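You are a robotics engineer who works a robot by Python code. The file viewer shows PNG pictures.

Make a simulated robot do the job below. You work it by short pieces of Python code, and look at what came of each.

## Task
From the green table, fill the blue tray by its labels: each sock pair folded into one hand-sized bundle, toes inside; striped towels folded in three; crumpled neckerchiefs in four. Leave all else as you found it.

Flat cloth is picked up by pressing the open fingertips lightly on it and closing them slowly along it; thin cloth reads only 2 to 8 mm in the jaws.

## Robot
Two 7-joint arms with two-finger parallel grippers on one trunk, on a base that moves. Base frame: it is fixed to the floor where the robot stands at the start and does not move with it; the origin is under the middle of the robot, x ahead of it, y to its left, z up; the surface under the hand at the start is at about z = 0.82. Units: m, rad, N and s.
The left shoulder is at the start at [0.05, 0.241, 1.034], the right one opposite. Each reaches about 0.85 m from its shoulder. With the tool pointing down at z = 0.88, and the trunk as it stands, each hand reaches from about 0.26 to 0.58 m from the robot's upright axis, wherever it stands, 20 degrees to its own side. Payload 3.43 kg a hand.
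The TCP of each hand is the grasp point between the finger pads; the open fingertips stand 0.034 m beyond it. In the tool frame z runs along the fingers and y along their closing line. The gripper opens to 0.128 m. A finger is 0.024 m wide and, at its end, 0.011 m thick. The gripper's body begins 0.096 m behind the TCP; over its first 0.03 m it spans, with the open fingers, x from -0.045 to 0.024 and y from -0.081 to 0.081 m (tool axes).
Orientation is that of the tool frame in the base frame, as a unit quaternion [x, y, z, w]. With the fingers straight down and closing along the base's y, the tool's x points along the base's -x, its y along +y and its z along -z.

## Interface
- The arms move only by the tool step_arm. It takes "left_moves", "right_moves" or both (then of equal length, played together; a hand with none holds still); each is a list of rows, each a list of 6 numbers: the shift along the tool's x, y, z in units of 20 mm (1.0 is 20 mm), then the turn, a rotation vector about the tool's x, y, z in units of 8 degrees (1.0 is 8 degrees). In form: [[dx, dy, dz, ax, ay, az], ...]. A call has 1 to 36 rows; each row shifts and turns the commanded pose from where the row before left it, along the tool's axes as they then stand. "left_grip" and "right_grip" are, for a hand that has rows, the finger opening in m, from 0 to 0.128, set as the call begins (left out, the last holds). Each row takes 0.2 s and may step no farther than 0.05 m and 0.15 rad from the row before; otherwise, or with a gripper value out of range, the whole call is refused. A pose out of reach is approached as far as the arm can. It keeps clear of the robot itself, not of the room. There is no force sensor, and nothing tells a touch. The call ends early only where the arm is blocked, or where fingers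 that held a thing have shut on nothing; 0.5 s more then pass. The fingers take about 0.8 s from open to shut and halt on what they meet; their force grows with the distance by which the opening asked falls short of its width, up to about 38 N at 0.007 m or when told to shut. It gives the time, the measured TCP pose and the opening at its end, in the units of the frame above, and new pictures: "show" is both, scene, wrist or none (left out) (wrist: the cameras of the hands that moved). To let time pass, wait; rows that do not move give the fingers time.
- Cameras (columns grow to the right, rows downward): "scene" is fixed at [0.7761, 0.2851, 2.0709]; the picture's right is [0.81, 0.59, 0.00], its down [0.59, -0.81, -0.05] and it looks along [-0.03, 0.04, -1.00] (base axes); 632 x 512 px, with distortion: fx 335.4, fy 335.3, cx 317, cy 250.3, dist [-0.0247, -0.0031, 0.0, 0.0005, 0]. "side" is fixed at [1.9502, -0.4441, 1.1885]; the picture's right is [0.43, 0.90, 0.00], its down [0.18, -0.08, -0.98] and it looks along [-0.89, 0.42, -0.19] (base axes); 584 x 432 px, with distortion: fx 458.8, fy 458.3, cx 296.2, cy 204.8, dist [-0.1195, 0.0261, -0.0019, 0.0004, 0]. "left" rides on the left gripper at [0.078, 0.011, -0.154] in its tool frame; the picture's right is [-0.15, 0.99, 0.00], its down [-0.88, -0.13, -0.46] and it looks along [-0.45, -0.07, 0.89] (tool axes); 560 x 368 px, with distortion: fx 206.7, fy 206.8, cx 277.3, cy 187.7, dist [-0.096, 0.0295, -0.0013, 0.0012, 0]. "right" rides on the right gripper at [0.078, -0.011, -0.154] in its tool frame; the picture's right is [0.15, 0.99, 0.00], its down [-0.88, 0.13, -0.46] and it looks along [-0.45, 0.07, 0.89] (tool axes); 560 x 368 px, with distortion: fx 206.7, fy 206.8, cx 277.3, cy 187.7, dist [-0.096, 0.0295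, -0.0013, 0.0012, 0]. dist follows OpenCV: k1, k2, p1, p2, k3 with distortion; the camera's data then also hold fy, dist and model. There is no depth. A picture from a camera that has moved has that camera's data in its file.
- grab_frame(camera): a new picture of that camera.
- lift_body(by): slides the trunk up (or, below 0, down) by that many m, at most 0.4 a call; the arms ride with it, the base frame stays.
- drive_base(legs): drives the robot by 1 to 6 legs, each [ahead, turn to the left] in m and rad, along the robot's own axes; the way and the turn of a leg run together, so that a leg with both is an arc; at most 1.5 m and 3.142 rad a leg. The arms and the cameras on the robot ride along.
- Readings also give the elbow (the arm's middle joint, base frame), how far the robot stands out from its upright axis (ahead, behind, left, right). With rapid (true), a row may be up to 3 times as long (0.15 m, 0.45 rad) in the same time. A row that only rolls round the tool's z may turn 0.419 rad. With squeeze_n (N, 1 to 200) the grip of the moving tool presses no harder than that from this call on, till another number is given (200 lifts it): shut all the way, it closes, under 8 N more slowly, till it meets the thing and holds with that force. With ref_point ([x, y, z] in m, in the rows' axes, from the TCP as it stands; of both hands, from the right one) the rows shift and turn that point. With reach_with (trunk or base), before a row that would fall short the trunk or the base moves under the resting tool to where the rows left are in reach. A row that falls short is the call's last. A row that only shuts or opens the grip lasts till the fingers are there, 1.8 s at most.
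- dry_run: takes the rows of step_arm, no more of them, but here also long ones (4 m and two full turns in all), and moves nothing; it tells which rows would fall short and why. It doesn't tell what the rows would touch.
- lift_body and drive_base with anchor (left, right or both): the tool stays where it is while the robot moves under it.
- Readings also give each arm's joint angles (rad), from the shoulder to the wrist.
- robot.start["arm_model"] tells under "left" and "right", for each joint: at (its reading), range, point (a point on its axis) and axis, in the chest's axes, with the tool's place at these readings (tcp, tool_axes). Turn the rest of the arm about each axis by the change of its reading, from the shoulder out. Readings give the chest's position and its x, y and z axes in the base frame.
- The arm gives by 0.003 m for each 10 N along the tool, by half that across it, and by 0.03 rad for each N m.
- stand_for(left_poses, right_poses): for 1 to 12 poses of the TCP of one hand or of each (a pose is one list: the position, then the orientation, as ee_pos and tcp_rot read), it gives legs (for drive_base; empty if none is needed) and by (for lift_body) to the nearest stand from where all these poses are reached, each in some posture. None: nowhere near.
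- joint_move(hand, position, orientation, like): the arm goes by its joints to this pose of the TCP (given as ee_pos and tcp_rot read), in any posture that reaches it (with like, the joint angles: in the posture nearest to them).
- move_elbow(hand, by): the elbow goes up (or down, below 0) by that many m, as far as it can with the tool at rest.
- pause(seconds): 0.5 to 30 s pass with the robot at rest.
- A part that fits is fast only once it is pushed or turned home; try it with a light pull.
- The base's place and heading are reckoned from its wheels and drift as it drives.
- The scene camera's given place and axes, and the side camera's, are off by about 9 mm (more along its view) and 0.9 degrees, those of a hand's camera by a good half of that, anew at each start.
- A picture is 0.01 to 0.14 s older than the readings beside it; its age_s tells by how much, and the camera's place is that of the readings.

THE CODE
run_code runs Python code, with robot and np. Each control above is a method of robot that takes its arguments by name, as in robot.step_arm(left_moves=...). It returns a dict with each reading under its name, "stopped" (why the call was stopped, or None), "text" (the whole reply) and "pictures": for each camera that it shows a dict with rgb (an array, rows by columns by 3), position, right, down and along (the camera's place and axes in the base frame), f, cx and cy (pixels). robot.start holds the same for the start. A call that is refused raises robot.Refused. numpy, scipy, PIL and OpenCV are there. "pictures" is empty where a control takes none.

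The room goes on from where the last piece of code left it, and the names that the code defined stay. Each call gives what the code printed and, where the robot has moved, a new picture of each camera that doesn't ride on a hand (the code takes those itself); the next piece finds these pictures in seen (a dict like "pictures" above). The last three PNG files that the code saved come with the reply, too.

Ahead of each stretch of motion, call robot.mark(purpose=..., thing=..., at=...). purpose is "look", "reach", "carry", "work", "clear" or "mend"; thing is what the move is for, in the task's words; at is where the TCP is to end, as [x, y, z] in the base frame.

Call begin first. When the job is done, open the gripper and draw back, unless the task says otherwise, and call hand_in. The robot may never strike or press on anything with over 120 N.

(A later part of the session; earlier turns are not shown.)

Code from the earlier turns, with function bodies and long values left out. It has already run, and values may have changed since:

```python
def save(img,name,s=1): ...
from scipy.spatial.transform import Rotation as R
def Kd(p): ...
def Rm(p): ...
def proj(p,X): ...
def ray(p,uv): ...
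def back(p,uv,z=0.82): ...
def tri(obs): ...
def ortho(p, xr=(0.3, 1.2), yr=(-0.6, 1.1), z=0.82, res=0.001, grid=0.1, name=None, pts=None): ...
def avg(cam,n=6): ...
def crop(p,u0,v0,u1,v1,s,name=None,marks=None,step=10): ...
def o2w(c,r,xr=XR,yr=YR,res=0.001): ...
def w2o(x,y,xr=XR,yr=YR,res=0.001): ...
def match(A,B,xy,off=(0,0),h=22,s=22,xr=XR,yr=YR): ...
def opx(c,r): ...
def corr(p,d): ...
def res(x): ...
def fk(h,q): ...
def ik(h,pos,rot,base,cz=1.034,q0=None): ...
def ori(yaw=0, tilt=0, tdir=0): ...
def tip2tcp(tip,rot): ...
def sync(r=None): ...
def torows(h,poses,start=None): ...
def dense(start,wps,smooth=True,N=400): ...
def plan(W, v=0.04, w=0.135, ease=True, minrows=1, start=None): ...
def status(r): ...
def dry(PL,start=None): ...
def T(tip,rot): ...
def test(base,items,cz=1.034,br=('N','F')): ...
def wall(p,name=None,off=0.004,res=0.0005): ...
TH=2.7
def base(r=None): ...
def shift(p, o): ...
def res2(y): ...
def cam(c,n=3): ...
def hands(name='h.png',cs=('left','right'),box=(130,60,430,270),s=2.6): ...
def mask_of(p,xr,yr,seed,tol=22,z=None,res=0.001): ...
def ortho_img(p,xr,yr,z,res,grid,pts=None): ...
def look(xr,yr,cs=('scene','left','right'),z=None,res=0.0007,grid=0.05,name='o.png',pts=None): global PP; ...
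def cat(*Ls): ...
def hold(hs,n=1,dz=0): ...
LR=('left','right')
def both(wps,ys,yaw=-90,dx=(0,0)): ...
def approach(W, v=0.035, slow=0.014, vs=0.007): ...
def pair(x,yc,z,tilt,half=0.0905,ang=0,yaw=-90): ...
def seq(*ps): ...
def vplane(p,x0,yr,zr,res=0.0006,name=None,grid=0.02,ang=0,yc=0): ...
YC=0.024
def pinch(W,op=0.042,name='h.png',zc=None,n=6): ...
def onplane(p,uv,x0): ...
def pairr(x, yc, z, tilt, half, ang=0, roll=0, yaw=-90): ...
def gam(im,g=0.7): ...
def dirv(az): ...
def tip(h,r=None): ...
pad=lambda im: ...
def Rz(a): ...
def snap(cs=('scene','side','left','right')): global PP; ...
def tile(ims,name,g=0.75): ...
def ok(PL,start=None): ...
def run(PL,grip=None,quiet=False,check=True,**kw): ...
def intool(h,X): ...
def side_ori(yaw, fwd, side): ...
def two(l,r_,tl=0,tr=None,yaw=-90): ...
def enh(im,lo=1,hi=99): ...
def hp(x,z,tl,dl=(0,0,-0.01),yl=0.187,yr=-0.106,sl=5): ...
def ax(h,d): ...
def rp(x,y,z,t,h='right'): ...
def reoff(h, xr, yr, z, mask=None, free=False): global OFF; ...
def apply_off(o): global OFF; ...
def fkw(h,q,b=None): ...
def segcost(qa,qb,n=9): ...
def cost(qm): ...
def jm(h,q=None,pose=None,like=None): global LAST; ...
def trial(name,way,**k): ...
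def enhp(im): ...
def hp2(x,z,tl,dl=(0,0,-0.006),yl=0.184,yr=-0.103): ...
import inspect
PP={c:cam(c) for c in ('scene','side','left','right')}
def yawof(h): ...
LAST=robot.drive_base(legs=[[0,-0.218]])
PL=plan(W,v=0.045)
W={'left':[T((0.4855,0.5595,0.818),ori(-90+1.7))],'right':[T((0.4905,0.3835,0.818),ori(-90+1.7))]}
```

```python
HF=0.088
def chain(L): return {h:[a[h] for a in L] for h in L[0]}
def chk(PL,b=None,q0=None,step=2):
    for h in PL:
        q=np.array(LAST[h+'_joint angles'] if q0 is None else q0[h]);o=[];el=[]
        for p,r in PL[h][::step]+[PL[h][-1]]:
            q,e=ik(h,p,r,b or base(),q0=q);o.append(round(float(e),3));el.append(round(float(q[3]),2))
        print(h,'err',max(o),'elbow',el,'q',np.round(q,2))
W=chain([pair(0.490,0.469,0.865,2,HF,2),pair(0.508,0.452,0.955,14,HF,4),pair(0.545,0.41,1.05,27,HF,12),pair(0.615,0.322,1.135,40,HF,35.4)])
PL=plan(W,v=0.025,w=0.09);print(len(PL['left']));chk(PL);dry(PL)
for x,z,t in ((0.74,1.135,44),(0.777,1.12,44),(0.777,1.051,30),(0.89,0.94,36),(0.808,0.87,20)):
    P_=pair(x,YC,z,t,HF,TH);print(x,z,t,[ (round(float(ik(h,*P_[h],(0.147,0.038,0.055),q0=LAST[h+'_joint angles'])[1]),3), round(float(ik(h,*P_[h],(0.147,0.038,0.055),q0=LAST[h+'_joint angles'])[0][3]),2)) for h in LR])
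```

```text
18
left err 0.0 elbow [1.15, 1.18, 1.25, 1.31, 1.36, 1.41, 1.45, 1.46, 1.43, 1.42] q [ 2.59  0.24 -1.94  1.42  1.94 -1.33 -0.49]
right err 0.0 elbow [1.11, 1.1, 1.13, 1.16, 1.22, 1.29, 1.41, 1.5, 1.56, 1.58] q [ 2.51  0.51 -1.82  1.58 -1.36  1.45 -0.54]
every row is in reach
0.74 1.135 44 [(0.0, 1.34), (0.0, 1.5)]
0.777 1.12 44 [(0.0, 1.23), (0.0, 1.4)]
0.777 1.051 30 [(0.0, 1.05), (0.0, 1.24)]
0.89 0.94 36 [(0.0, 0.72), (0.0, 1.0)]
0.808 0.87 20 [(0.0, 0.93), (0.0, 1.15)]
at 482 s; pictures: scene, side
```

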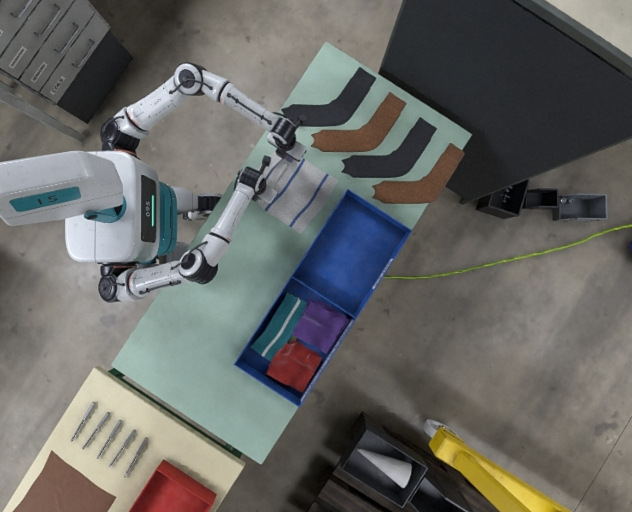

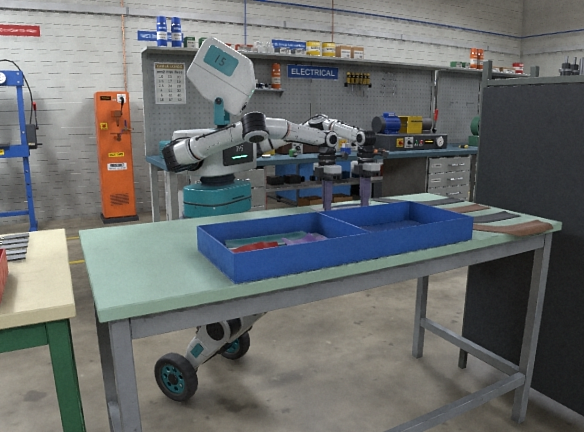

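```python
robot.mark(purpose='carry',thing='white striped towel',at=[0.60,0.31,1.16])
r=run(PL)
snap();tile([crop(PP['side'],230,90,430,260,3.5,step=0),PP['left']['rgb']],'h.png')
```

```text
left tip [0.5643 0.3942 1.1345] err mm [ 0.2  0.4 -0.5] deg 0.3 w 0.0022 q [2.61, 0.24, -1.96, 1.44, 1.95, -1.32, -0.49] el [0.146, 0.402, 1.294]
right tip [0.6656 0.2506 1.1348] err mm [-0.5  0.5 -0.1] deg 0.3 w 0.0025 q [2.51, 0.51, -1.81, 1.58, -1.37, 1.46, -0.53] el [0.545, -0.137, 1.258]
t 486.1 base [0.1477, 0.0356, 0.626] chest [0.1472, 0.0385, 1.035] stopped None
at 488 s; pictures: scene, side, h.png
```

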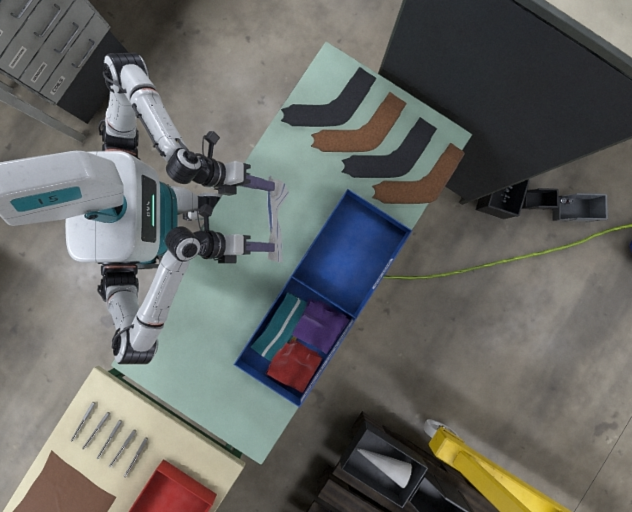

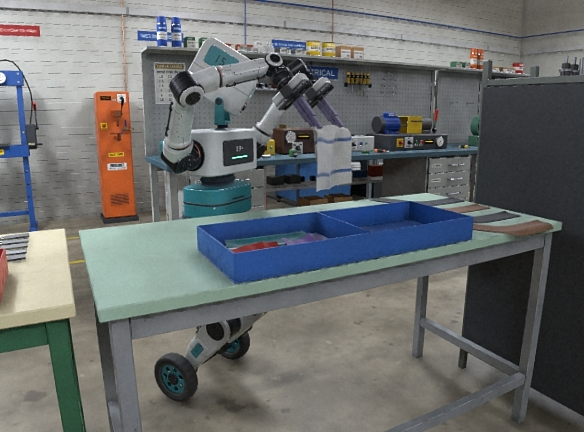

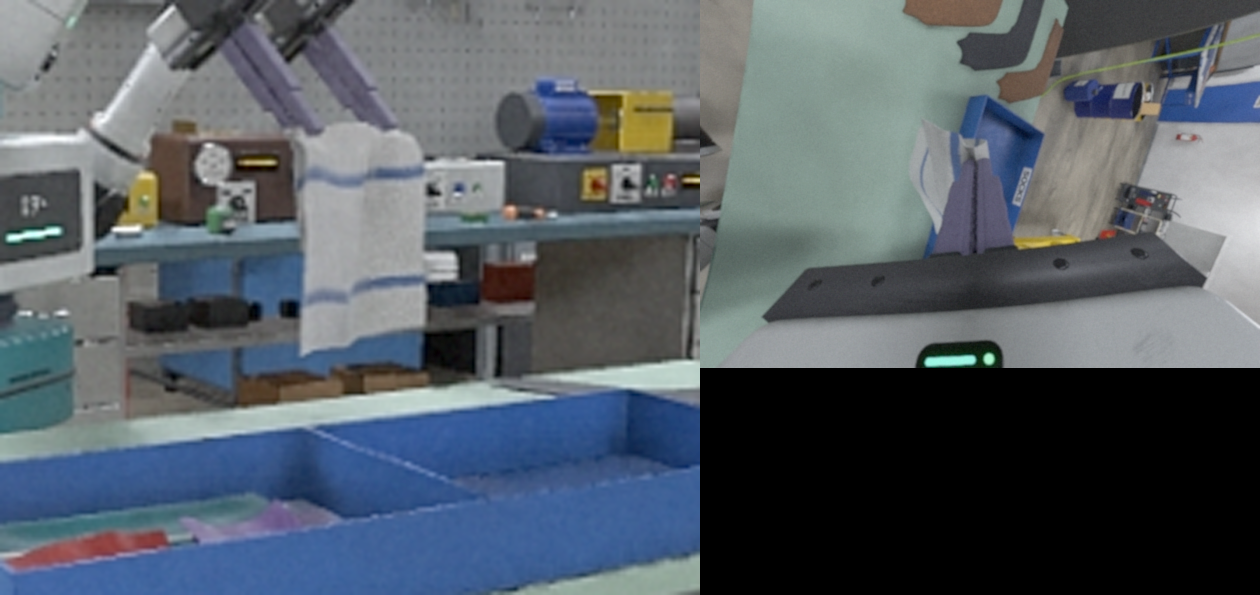

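```python
robot.mark(purpose='carry',thing='white striped towel',at=[0.755,0.024,1.15])
LAST=robot.drive_base(legs=[[0,-0.571]]);sync();status(LAST)
W=chain([pair(0.772,YC,1.125,38,HF,TH)])
PL=plan(W,v=0.015,w=0.09);chk(PL)
r=run(PL)
snap();tile([crop(PP['side'],190,90,390,290,3.2,step=0),crop(PP['scene'],220,260,380,420,4,step=0)],'h.png')
look((0.68,1.05),(-0.2,0.25),z=0.845,res=0.00085)
```

```text
left tip [0.6907 0.1072 1.1352] err mm [0. 0. 0.] deg 0.0 w 0.0022 q [2.61, 0.24, -1.96, 1.44, 1.95, -1.32, -0.49] el [0.346, 0.344, 1.294]
right tip [ 0.6976 -0.0685  1.1344] err mm [0. 0. 0.] deg 0.0 w 0.0025 q [2.51, 0.51, -1.82, 1.58, -1.37, 1.46, -0.53] el [0.385, -0.326, 1.258]
t 489.9 base [0.1456, 0.0393, 0.042] chest [0.1471, 0.0382, 1.035] stopped None
left err 0.0 elbow [1.41, 1.3, 1.18, 1.07, 1.07] q [ 2.43  0.11 -1.99  1.07  1.95 -1.33 -0.7 ]
right err 0.0 elbow [1.55, 1.45, 1.34, 1.24, 1.24] q [ 2.37  0.38 -1.84  1.24 -1.38  1.41 -0.74]
left tip [0.768  0.1117 1.1243] err mm [ 0.2 -0.1 -0.7] deg 0.3 w 0.0022 q [2.43, 0.12, -1.99, 1.08, 1.94, -1.32, -0.7] el [0.393, 0.309, 1.265]
right tip [ 0.7759 -0.0638  1.1253] err mm [-0.2  0.3  0.3] deg 0.3 w 0.0025 q [2.36, 0.38, -1.83, 1.24, -1.4, 1.42, -0.73] el [0.424, -0.286, 1.241]
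t 492.8 base [0.1456, 0.0393, 0.042] chest [0.1472, 0.0383, 1.0355] stopped None
at 496 s; pictures: scene, side, h.png, o.png
```

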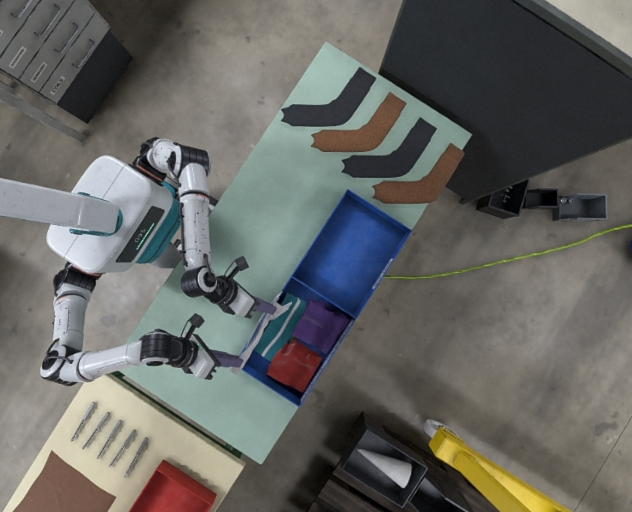

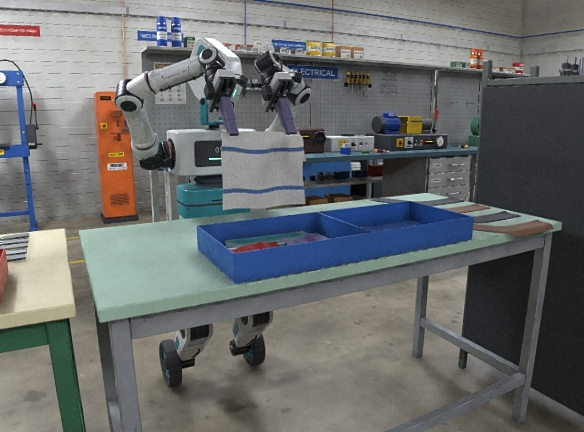

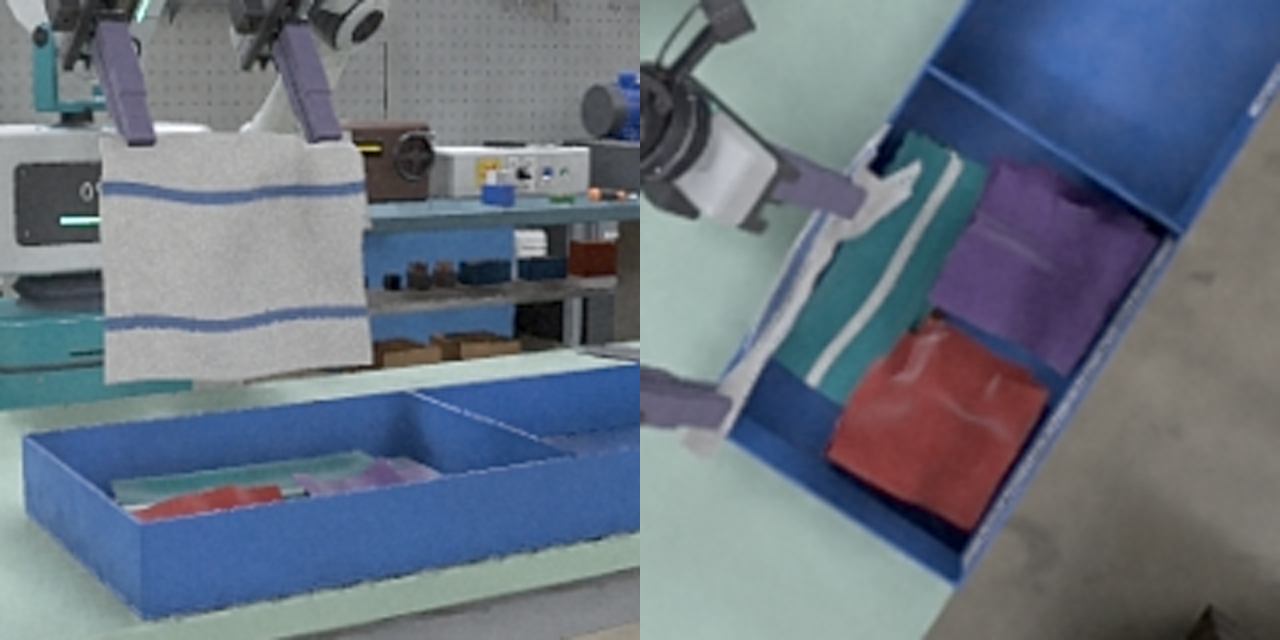

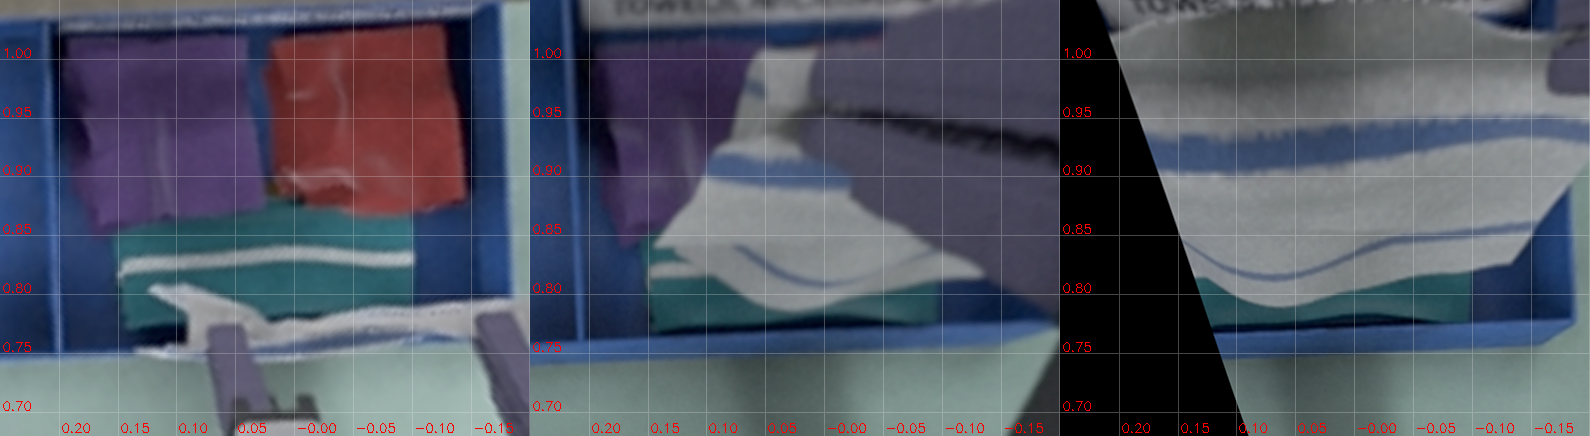

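```python
look((0.70,0.92),(-0.16,0.20),z=0.915,res=0.0007,grid=0.025)
im=vplane(PP['side'],*( [None] if False else []) ) if False else None
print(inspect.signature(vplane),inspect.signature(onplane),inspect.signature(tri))
crop(PP['side'],205,120,325,260,7,'h.png');
for y in (-0.1,0.02,0.145): print(y,[np.round(proj(PP['side'],np.array([[0.785,y,z]]))[0],1).tolist() for z in (0.90,0.91,0.92,1.125)])
```

```text
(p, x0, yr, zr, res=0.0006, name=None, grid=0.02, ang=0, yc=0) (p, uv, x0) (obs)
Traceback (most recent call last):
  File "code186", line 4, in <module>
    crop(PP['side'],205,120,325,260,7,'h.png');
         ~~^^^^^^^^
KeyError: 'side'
at 496 s; pictures: o.png
```

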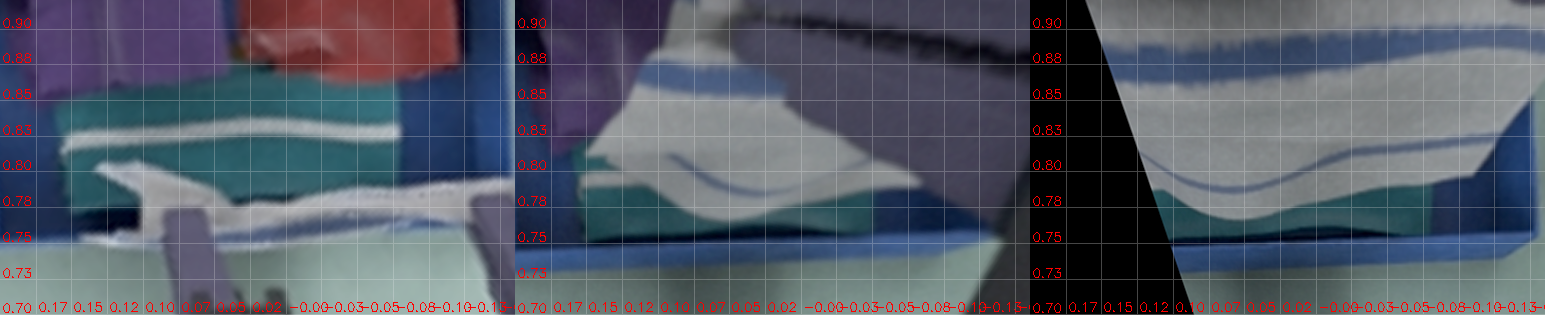

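```python
robot.mark(purpose='work',thing='white striped towel',at=[0.87,0.024,0.97])
W=chain([pair(0.775,YC,1.085,32,HF,TH),pair(0.777,YC,1.051,28,HF,TH),pair(0.795,YC,1.029,29,HF,TH),pair(0.888,YC,0.941,36,HF,TH)])
PL=plan(W,v=0.014,w=0.09);print(len(PL['left']))
r=run(PL)
snap();tile([crop(PP['side'],200,150,360,290,4.5,step=0),crop(PP['scene'],220,260,380,420,4,step=0)],'h.png')
tile([PP['left']['rgb'],PP['right']['rgb']],'g.png')
look((0.70,1.0),(-0.16,0.22),z=0.85,res=0.00075,grid=0.025)
```

```text
18
left tip [0.8837 0.1118 0.9406] err mm [-0.2  0.  -0.4] deg 0.3 w 0.0022 q [2.0, -0.03, -2.09, 0.76, 1.81, -1.07, -0.79] el [0.473, 0.269, 1.154]
right tip [ 0.8923 -0.0643  0.9414] err mm [ 0.1 -0.3  0.4] deg 0.2 w 0.0025 q [1.98, 0.27, -1.95, 1.0, -1.52, 1.09, -0.81] el [0.493, -0.251, 1.149]
t 499.8 base [0.1456, 0.0393, 0.042] chest [0.1471, 0.0383, 1.0351] stopped None
at 500 s; pictures: scene, side, h.png, g.png, o.png
```

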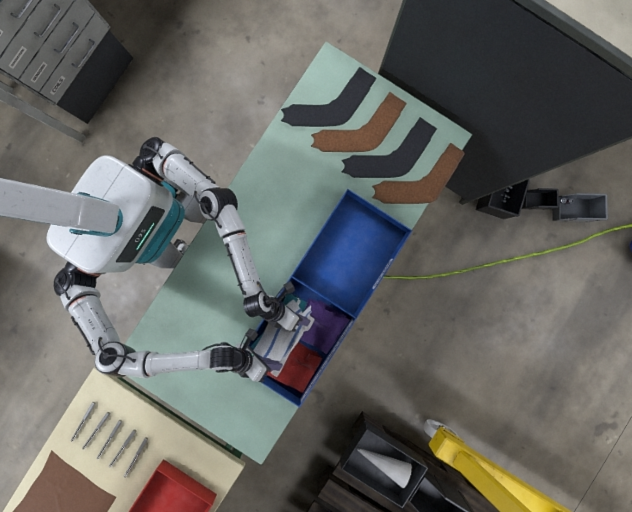

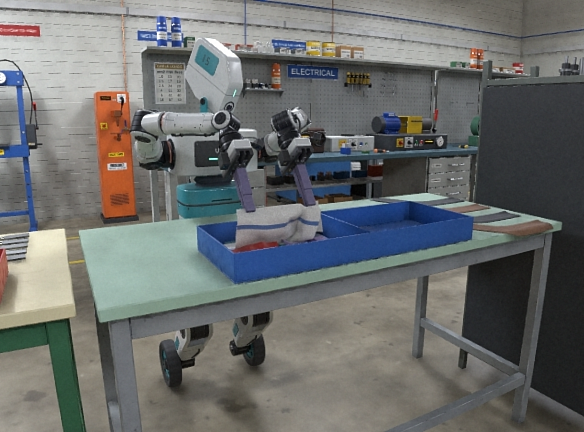

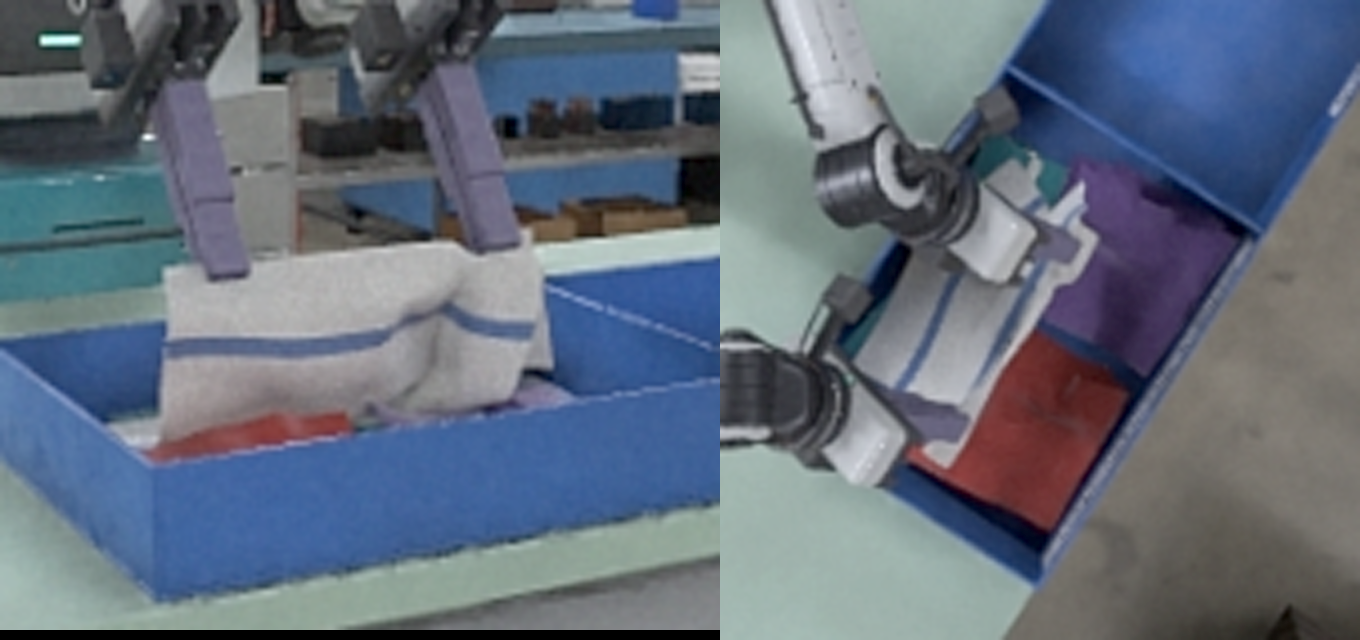

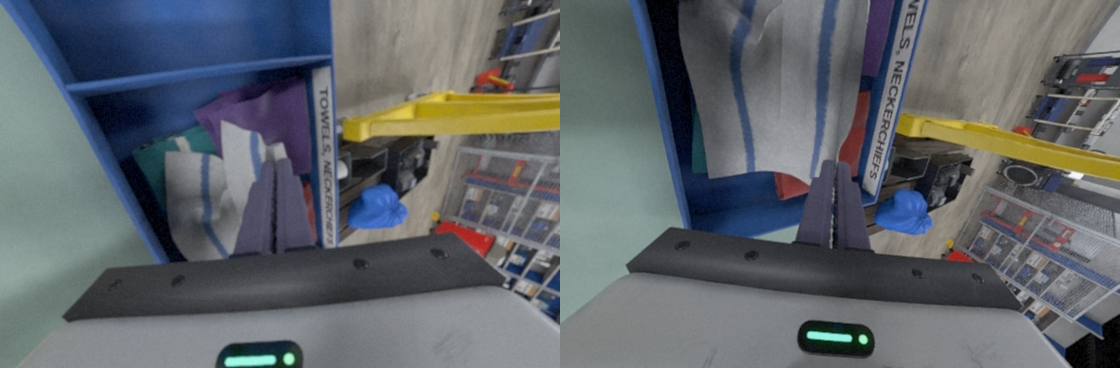

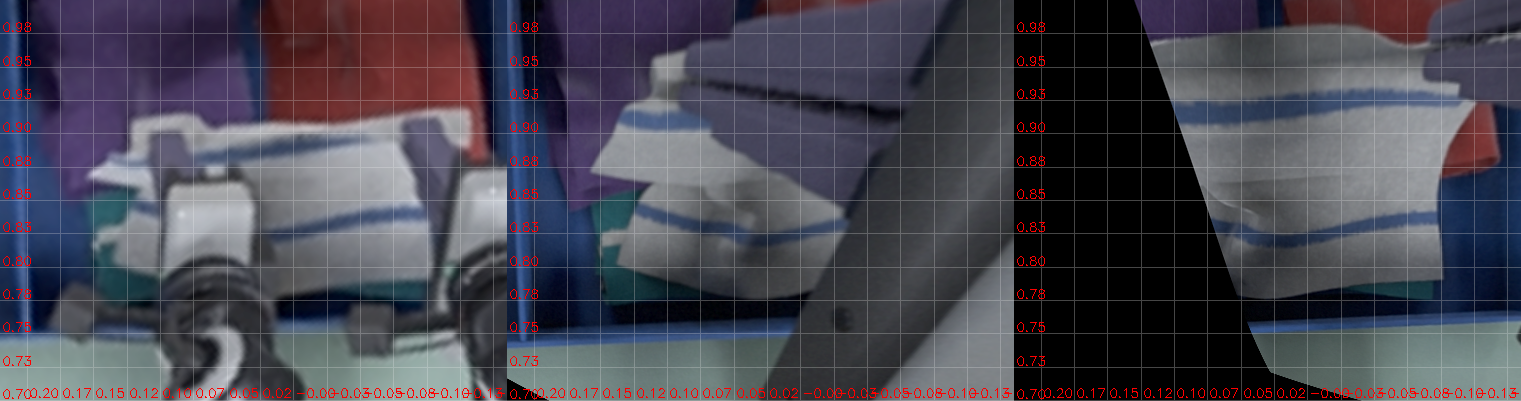

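```python
robot.mark(purpose='work',thing='white striped towel',at=[0.797,0.024,0.90])
W=chain([pair(0.877,YC,0.936,34,0.089,TH),pair(0.861,YC,0.923,31,0.090,TH),pair(0.829,YC,0.892,25,0.090,TH),pair(0.807,YC,0.872,20,0.090,TH)])
PL=plan(W,v=0.011,w=0.07);print(len(PL['left']))
r=run(PL)
snap();tile([crop(PP['side'],200,150,360,290,4.5,step=0),crop(PP['scene'],220,260,380,420,4,step=0)],'h.png')
hands('g.png')
look((0.70,1.0),(-0.16,0.22),z=0.86,res=0.00075,grid=0.025)
```

```text
10
left tip [0.802  0.1126 0.8726] err mm [-0.9 -1.2  0.6] deg 0.5 w 0.0022 q [2.0, 0.05, -2.1, 0.97, 1.95, -1.18, -0.75] el [0.472, 0.294, 1.154]
right tip [ 0.8111 -0.0652  0.8718] err mm [-0.2  0.6 -0.2] deg 0.2 w 0.0025 q [1.94, 0.33, -1.93, 1.15, -1.4, 1.25, -0.78] el [0.494, -0.27, 1.136]
t 502.5 base [0.1456, 0.0393, 0.042] chest [0.1471, 0.0383, 1.0346] stopped None
at 503 s; pictures: scene, side, h.png, g.png, o.png
```

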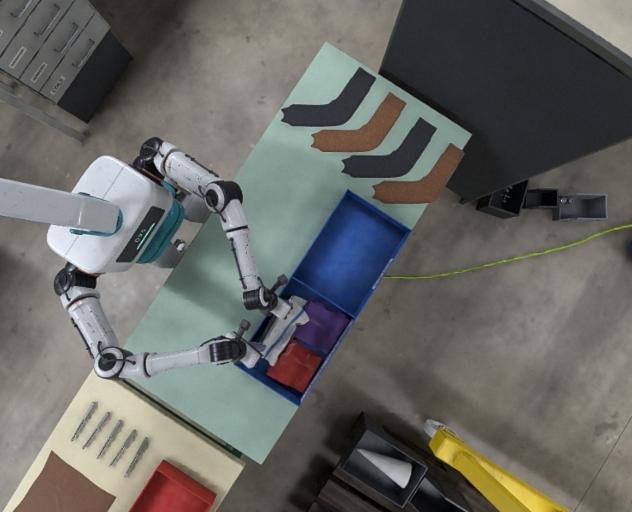

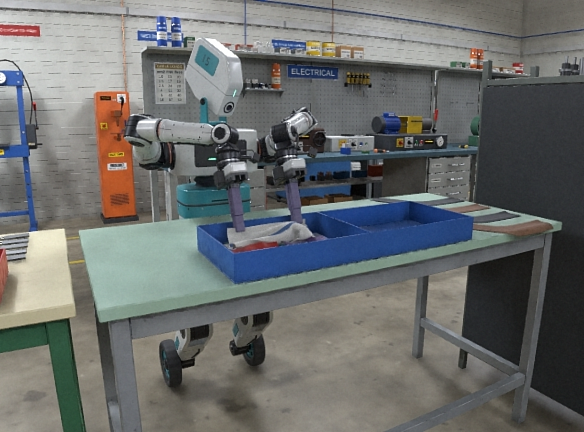

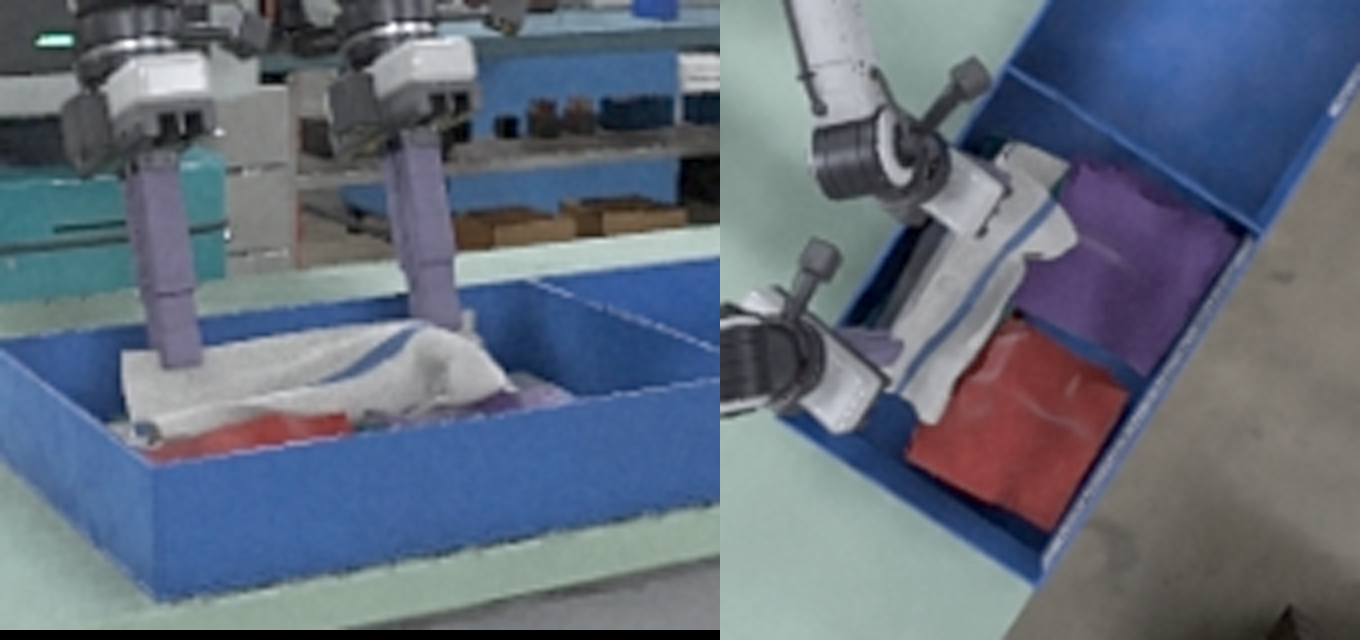

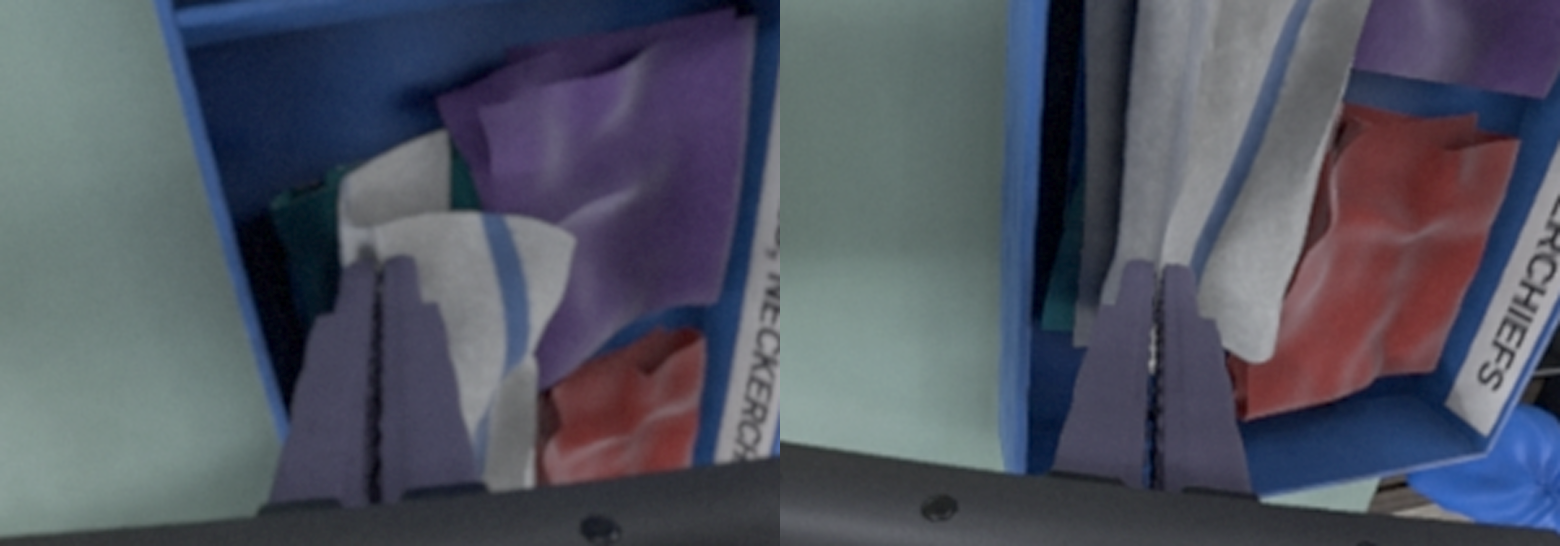

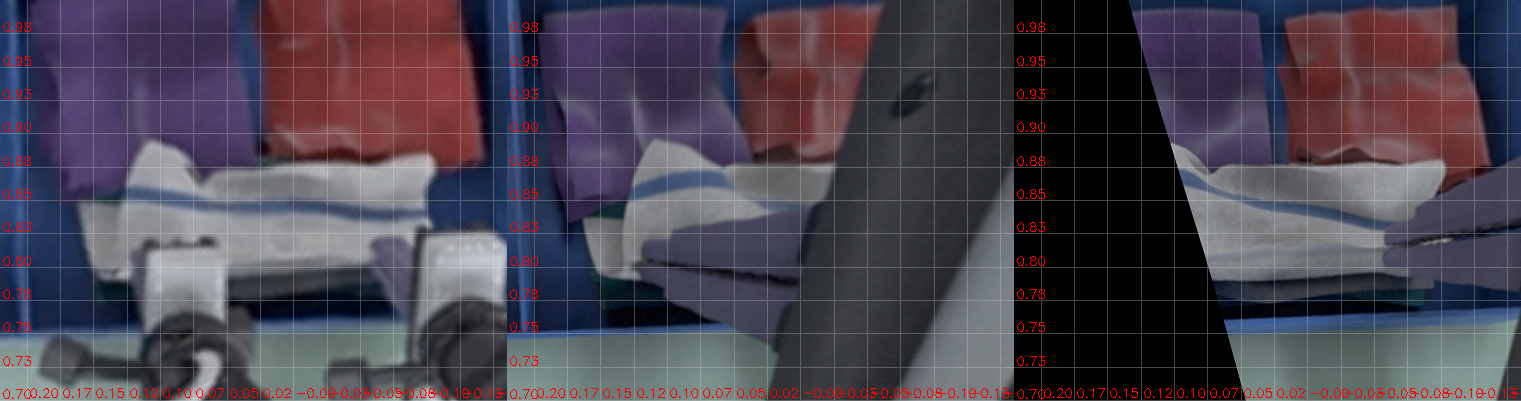

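```python
ps=cam('side',5)
im=vplane(ps,0.865,(-0.15,0.22),(0.83,0.95),res=0.00025,name='a.png',grid=0.02)
pl=cam('left',4);pr=cam('right',4)
tile([crop(pl,230,70,380,260,4.2,step=0),crop(pr,220,0,400,200,4,step=0)],'b.png')
```

```text
at 503 s; pictures: a.png, b.png
```

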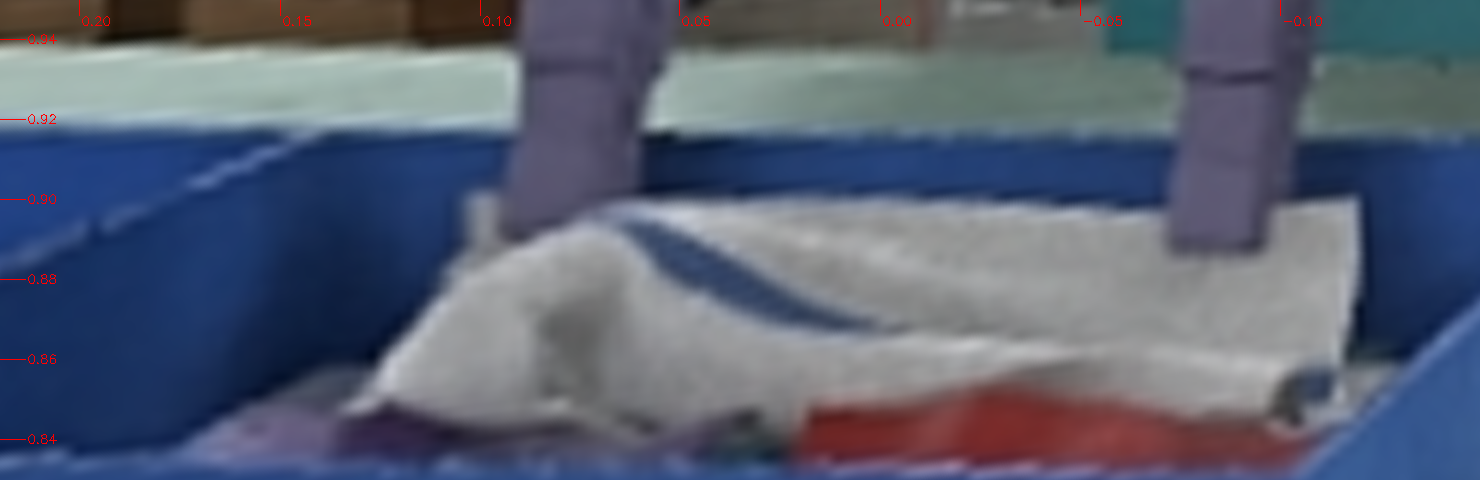

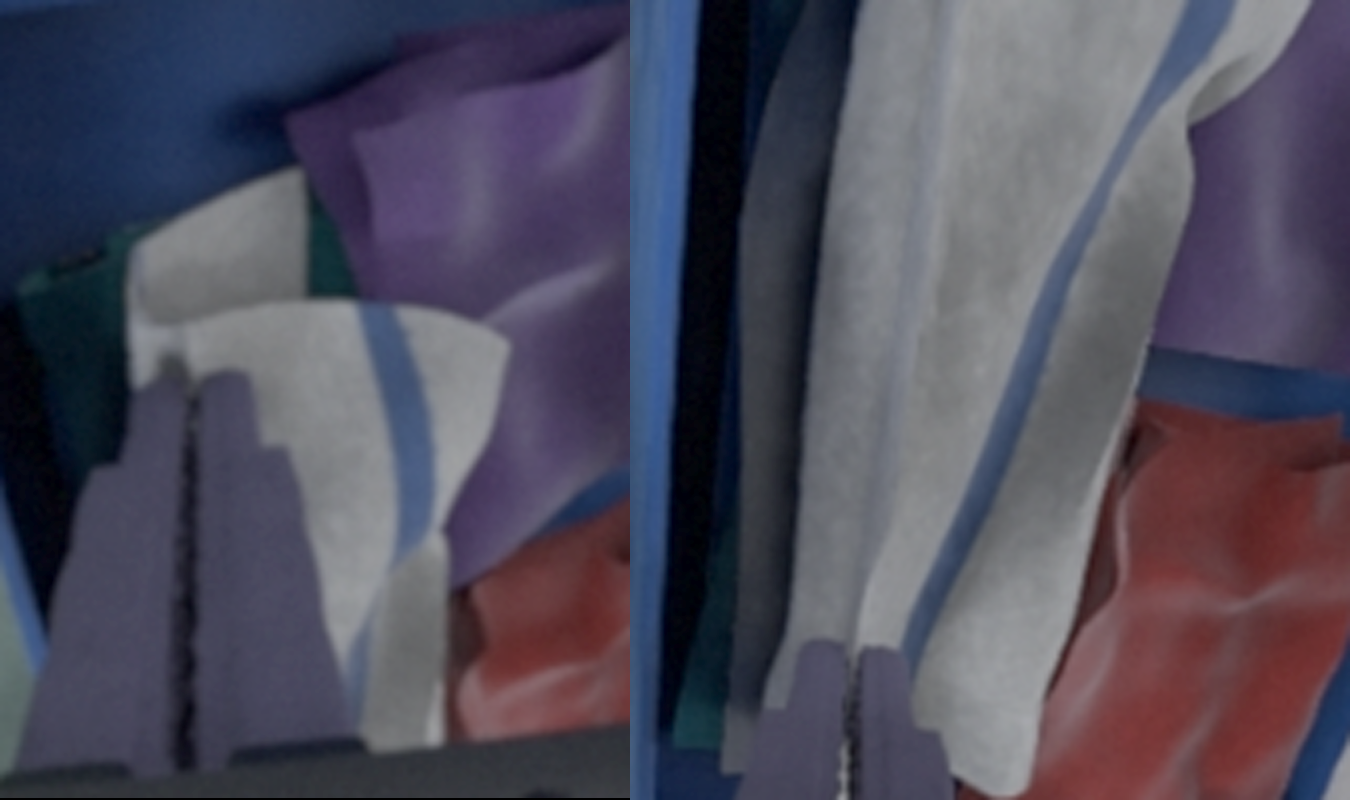

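```python
def pairy(x,z,t,half,dl=0,dr=0,yc=None):
    P_=pair(x,YC if yc is None else yc,z,t,half,TH);o={}
    for h,d in (('left',dl),('right',dr)):
        p,ro=P_[h];tp=p+ro.apply([0,0,.034]);o[h]=T(tp,ro*R.from_euler('z',-d,degrees=True))
    return o
robot.mark(purpose='mend',thing='white striped towel',at=[0.768,0.024,1.105])
W=chain([pairy(0.825,0.93,23,0.090,3),pairy(0.815,1.0,26,0.090,8),pairy(0.783,1.078,28,0.090,13)])
PL=plan(W,v=0.02,w=0.09);print(len(PL['left']));chk(PL)
r=run(PL)
ps=cam('side',3);tile([crop(ps,200,120,360,290,3.7,step=0),crop(cam('scene',3),220,260,380,420,4,step=0)],'h.png')
look((0.70,0.92),(-0.16,0.20),z=0.868,res=0.0007,grid=0.025)
```

```text
12
left err 0.0 elbow [0.93, 0.83, 0.81, 0.82, 0.82, 0.84, 0.85] q [ 2.31  0.03 -2.01  0.85  2.04 -1.43 -0.61]
right err 0.0 elbow [1.12, 1.04, 1.02, 1.03, 1.03, 1.04, 1.05] q [ 2.25  0.3  -1.82  1.05 -1.32  1.5  -0.86]
left tip [0.7785 0.1133 1.0781] err mm [-0.1 -0.3  0.2] deg 0.5 w 0.0022 q [2.3, 0.04, -1.99, 0.85, 2.04, -1.43, -0.62] el [0.423, 0.285, 1.236]
right tip [ 0.7869 -0.0651  1.0779] err mm [-0.3  0.8 -0.1] deg 0.2 w 0.0025 q [2.25, 0.3, -1.82, 1.05, -1.31, 1.49, -0.86] el [0.45, -0.263, 1.22]
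t 505.3 base [0.1456, 0.0394, 0.042] chest [0.1471, 0.0384, 1.0353] stopped None
at 508 s; pictures: scene, side, h.png, o.png
```

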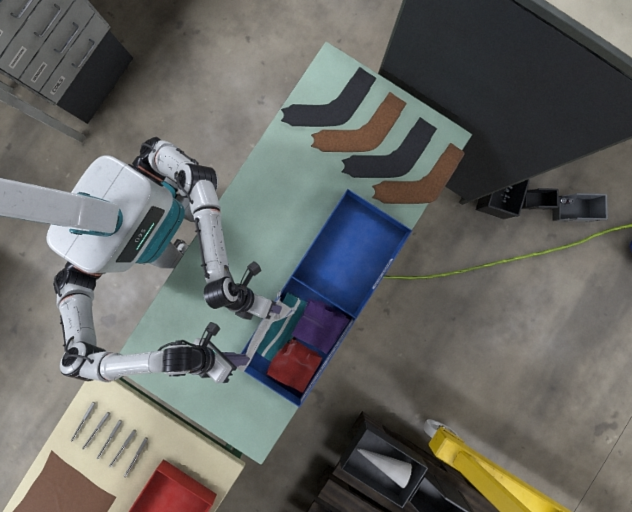

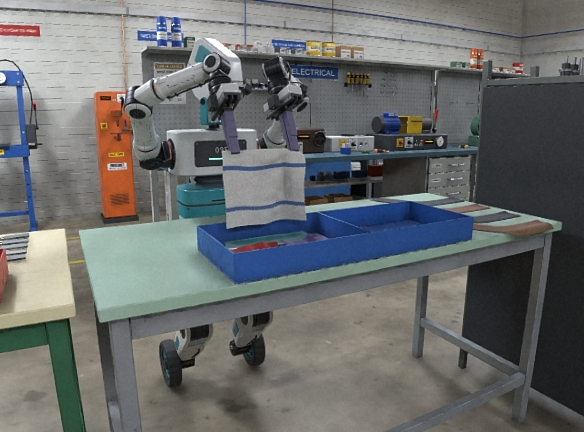

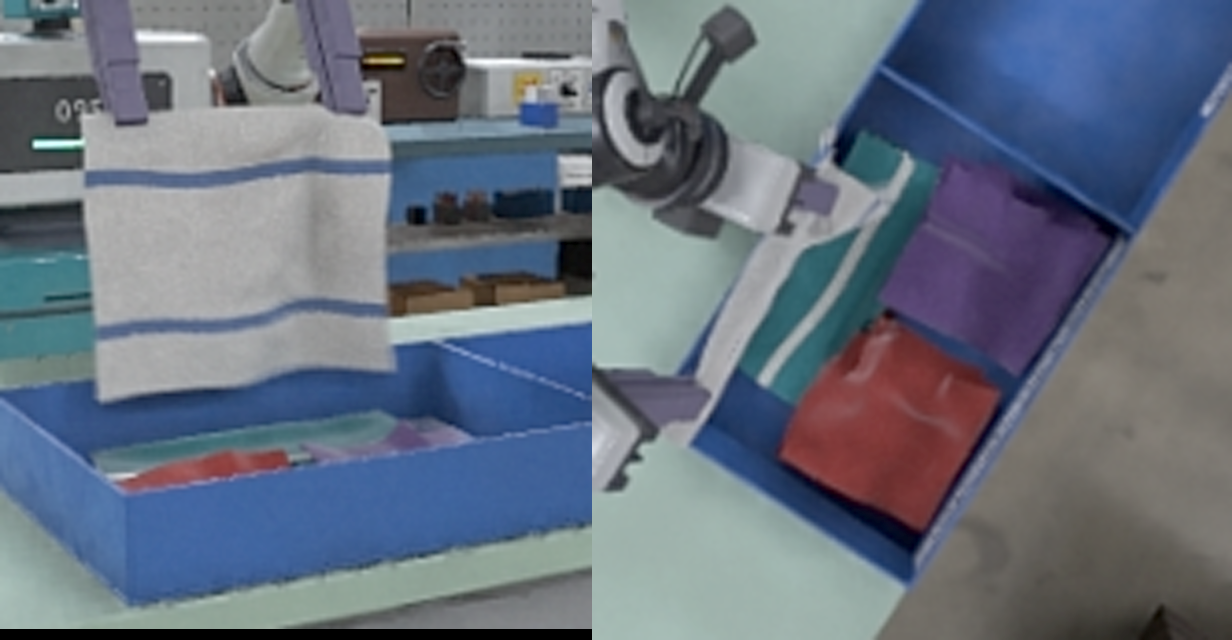

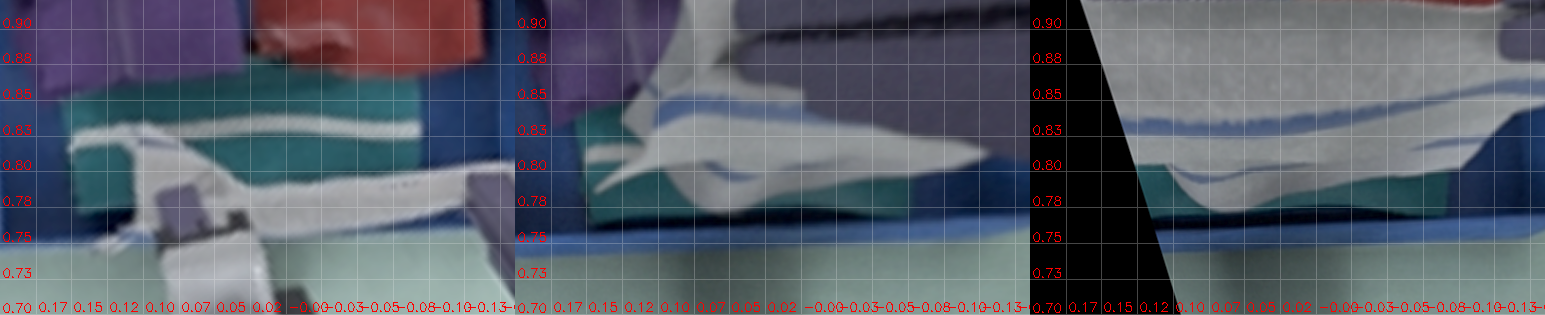

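```python
robot.mark(purpose='mend',thing='white striped towel',at=[0.762,0.024,1.095])
W=chain([pairy(0.780,1.072,33,0.089,-15)])
PL=plan(W,v=0.02,w=0.09);print(len(PL['left']));chk(PL);dry(PL)
r=run(PL)
ps=cam('side',3);tile([crop(ps,200,120,360,290,3.7,step=0),crop(cam('scene',3),220,260,380,420,4,step=0)],'h.png')
look((0.70,0.92),(-0.16,0.20),z=0.862,res=0.0007,grid=0.025)
```

```text
7
left err 0.0 elbow [0.87, 0.94, 1.02, 1.07, 1.07] q [ 2.33  0.11 -1.98  1.07  1.93 -1.33 -0.96]
right err 0.0 elbow [1.06, 1.13, 1.19, 1.24, 1.24] q [ 2.27  0.38 -1.84  1.24 -1.38  1.4  -0.74]
every row is in reach
left tip [0.7762 0.1122 1.0721] err mm [ 0.4 -0.7  0.1] deg 0.2 w 0.0022 q [2.33, 0.11, -1.98, 1.07, 1.93, -1.33, -0.95] el [0.414, 0.308, 1.2429]
right tip [ 0.7844 -0.0649  1.0719] err mm [ 0.2  0.1 -0.1] deg 0.3 w 0.0025 q [2.27, 0.38, -1.84, 1.24, -1.39, 1.4, -0.74] el [0.442, -0.286, 1.222]
t 509.6 base [0.1456, 0.0394, 0.042] chest [0.1471, 0.0382, 1.035] stopped None
at 510 s; pictures: scene, side, h.png, o.png
```

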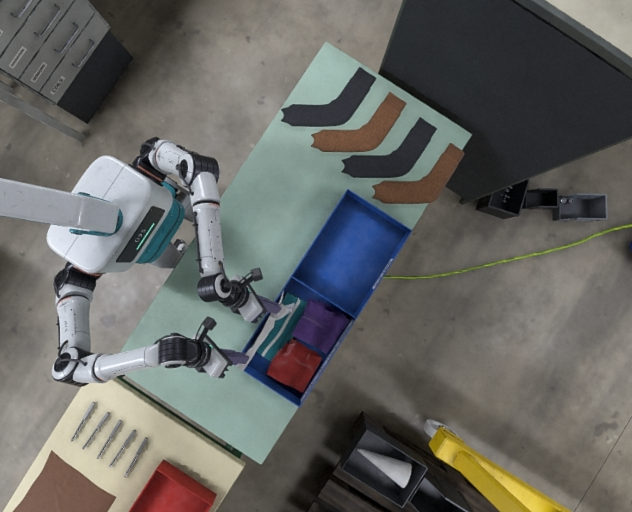

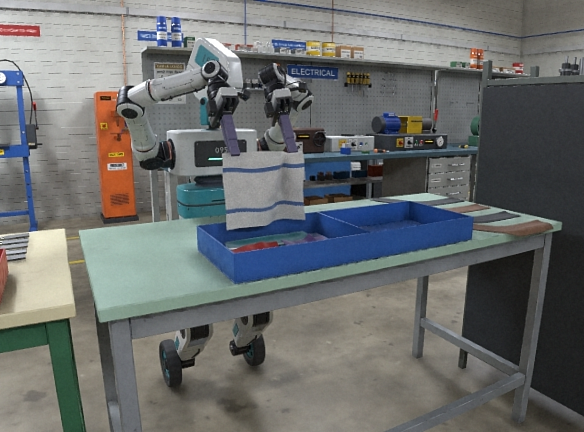

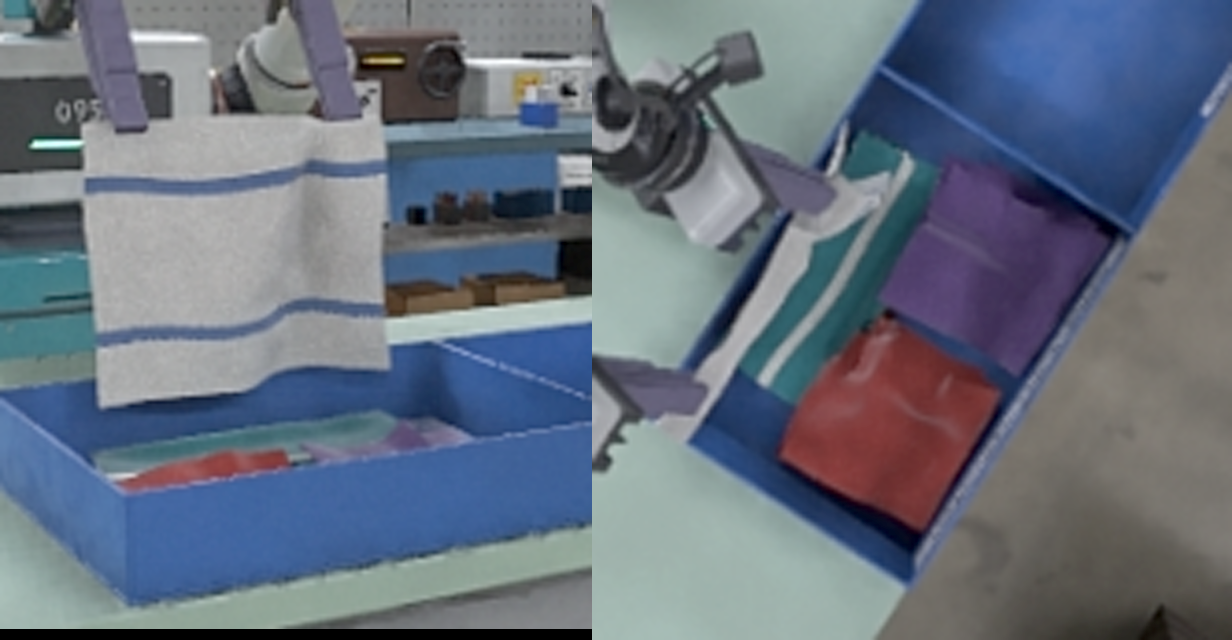

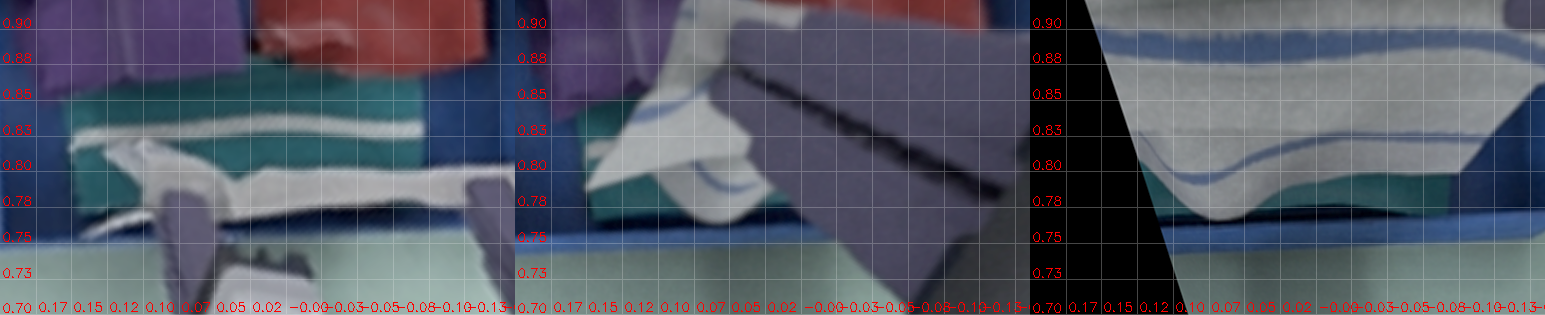

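```python
robot.mark(purpose='work',thing='white striped towel',at=[0.89,0.024,0.99])
W=chain([pairy(0.757,1.064,33,0.088,-8),pairy(0.763,1.052,33,0.088,-6),pairy(0.803,1.043,36,0.088,-5),pairy(0.872,1.003,43,0.088,-4),pairy(0.912,0.967,48,0.088,-3)])
PL=plan(W,v=0.013,w=0.09);print(len(PL['left']));chk(PL)
r=run(PL)
ps=cam('side',3);tile([crop(ps,200,120,360,290,3.7,step=0),crop(cam('scene',3),220,260,380,420,4,step=0)],'h.png')
look((0.70,1.0),(-0.16,0.22),z=0.85,res=0.00075,grid=0.025)
```

```text
18
left err 0.0 elbow [1.11, 1.23, 1.19, 1.12, 1.07, 1.04, 1.0, 0.97, 0.94, 0.93] q [ 2.07 -0.   -2.19  0.93  1.64 -0.88 -0.61]
right err 0.0 elbow [1.27, 1.38, 1.35, 1.29, 1.25, 1.22, 1.19, 1.17, 1.15, 1.14] q [ 2.01  0.32 -1.99  1.14 -1.74  0.93 -0.62]
left tip [0.9075 0.112  0.9667] err mm [-0.3  0.1 -0.3] deg 0.3 w 0.0022 q [2.05, 0.01, -2.15, 0.93, 1.61, -0.9, -0.61] el [0.466, 0.28, 1.168]
right tip [ 0.9167 -0.0644  0.9668] err mm [ 0.7 -0.5 -0.1] deg 0.3 w 0.0025 q [2.01, 0.32, -1.99, 1.13, -1.73, 0.94, -0.62] el [0.487, -0.267, 1.154]
t 514.5 base [0.1456, 0.0394, 0.042] chest [0.1472, 0.0385, 1.0342] stopped None
at 515 s; pictures: scene, side, h.png, o.png
```

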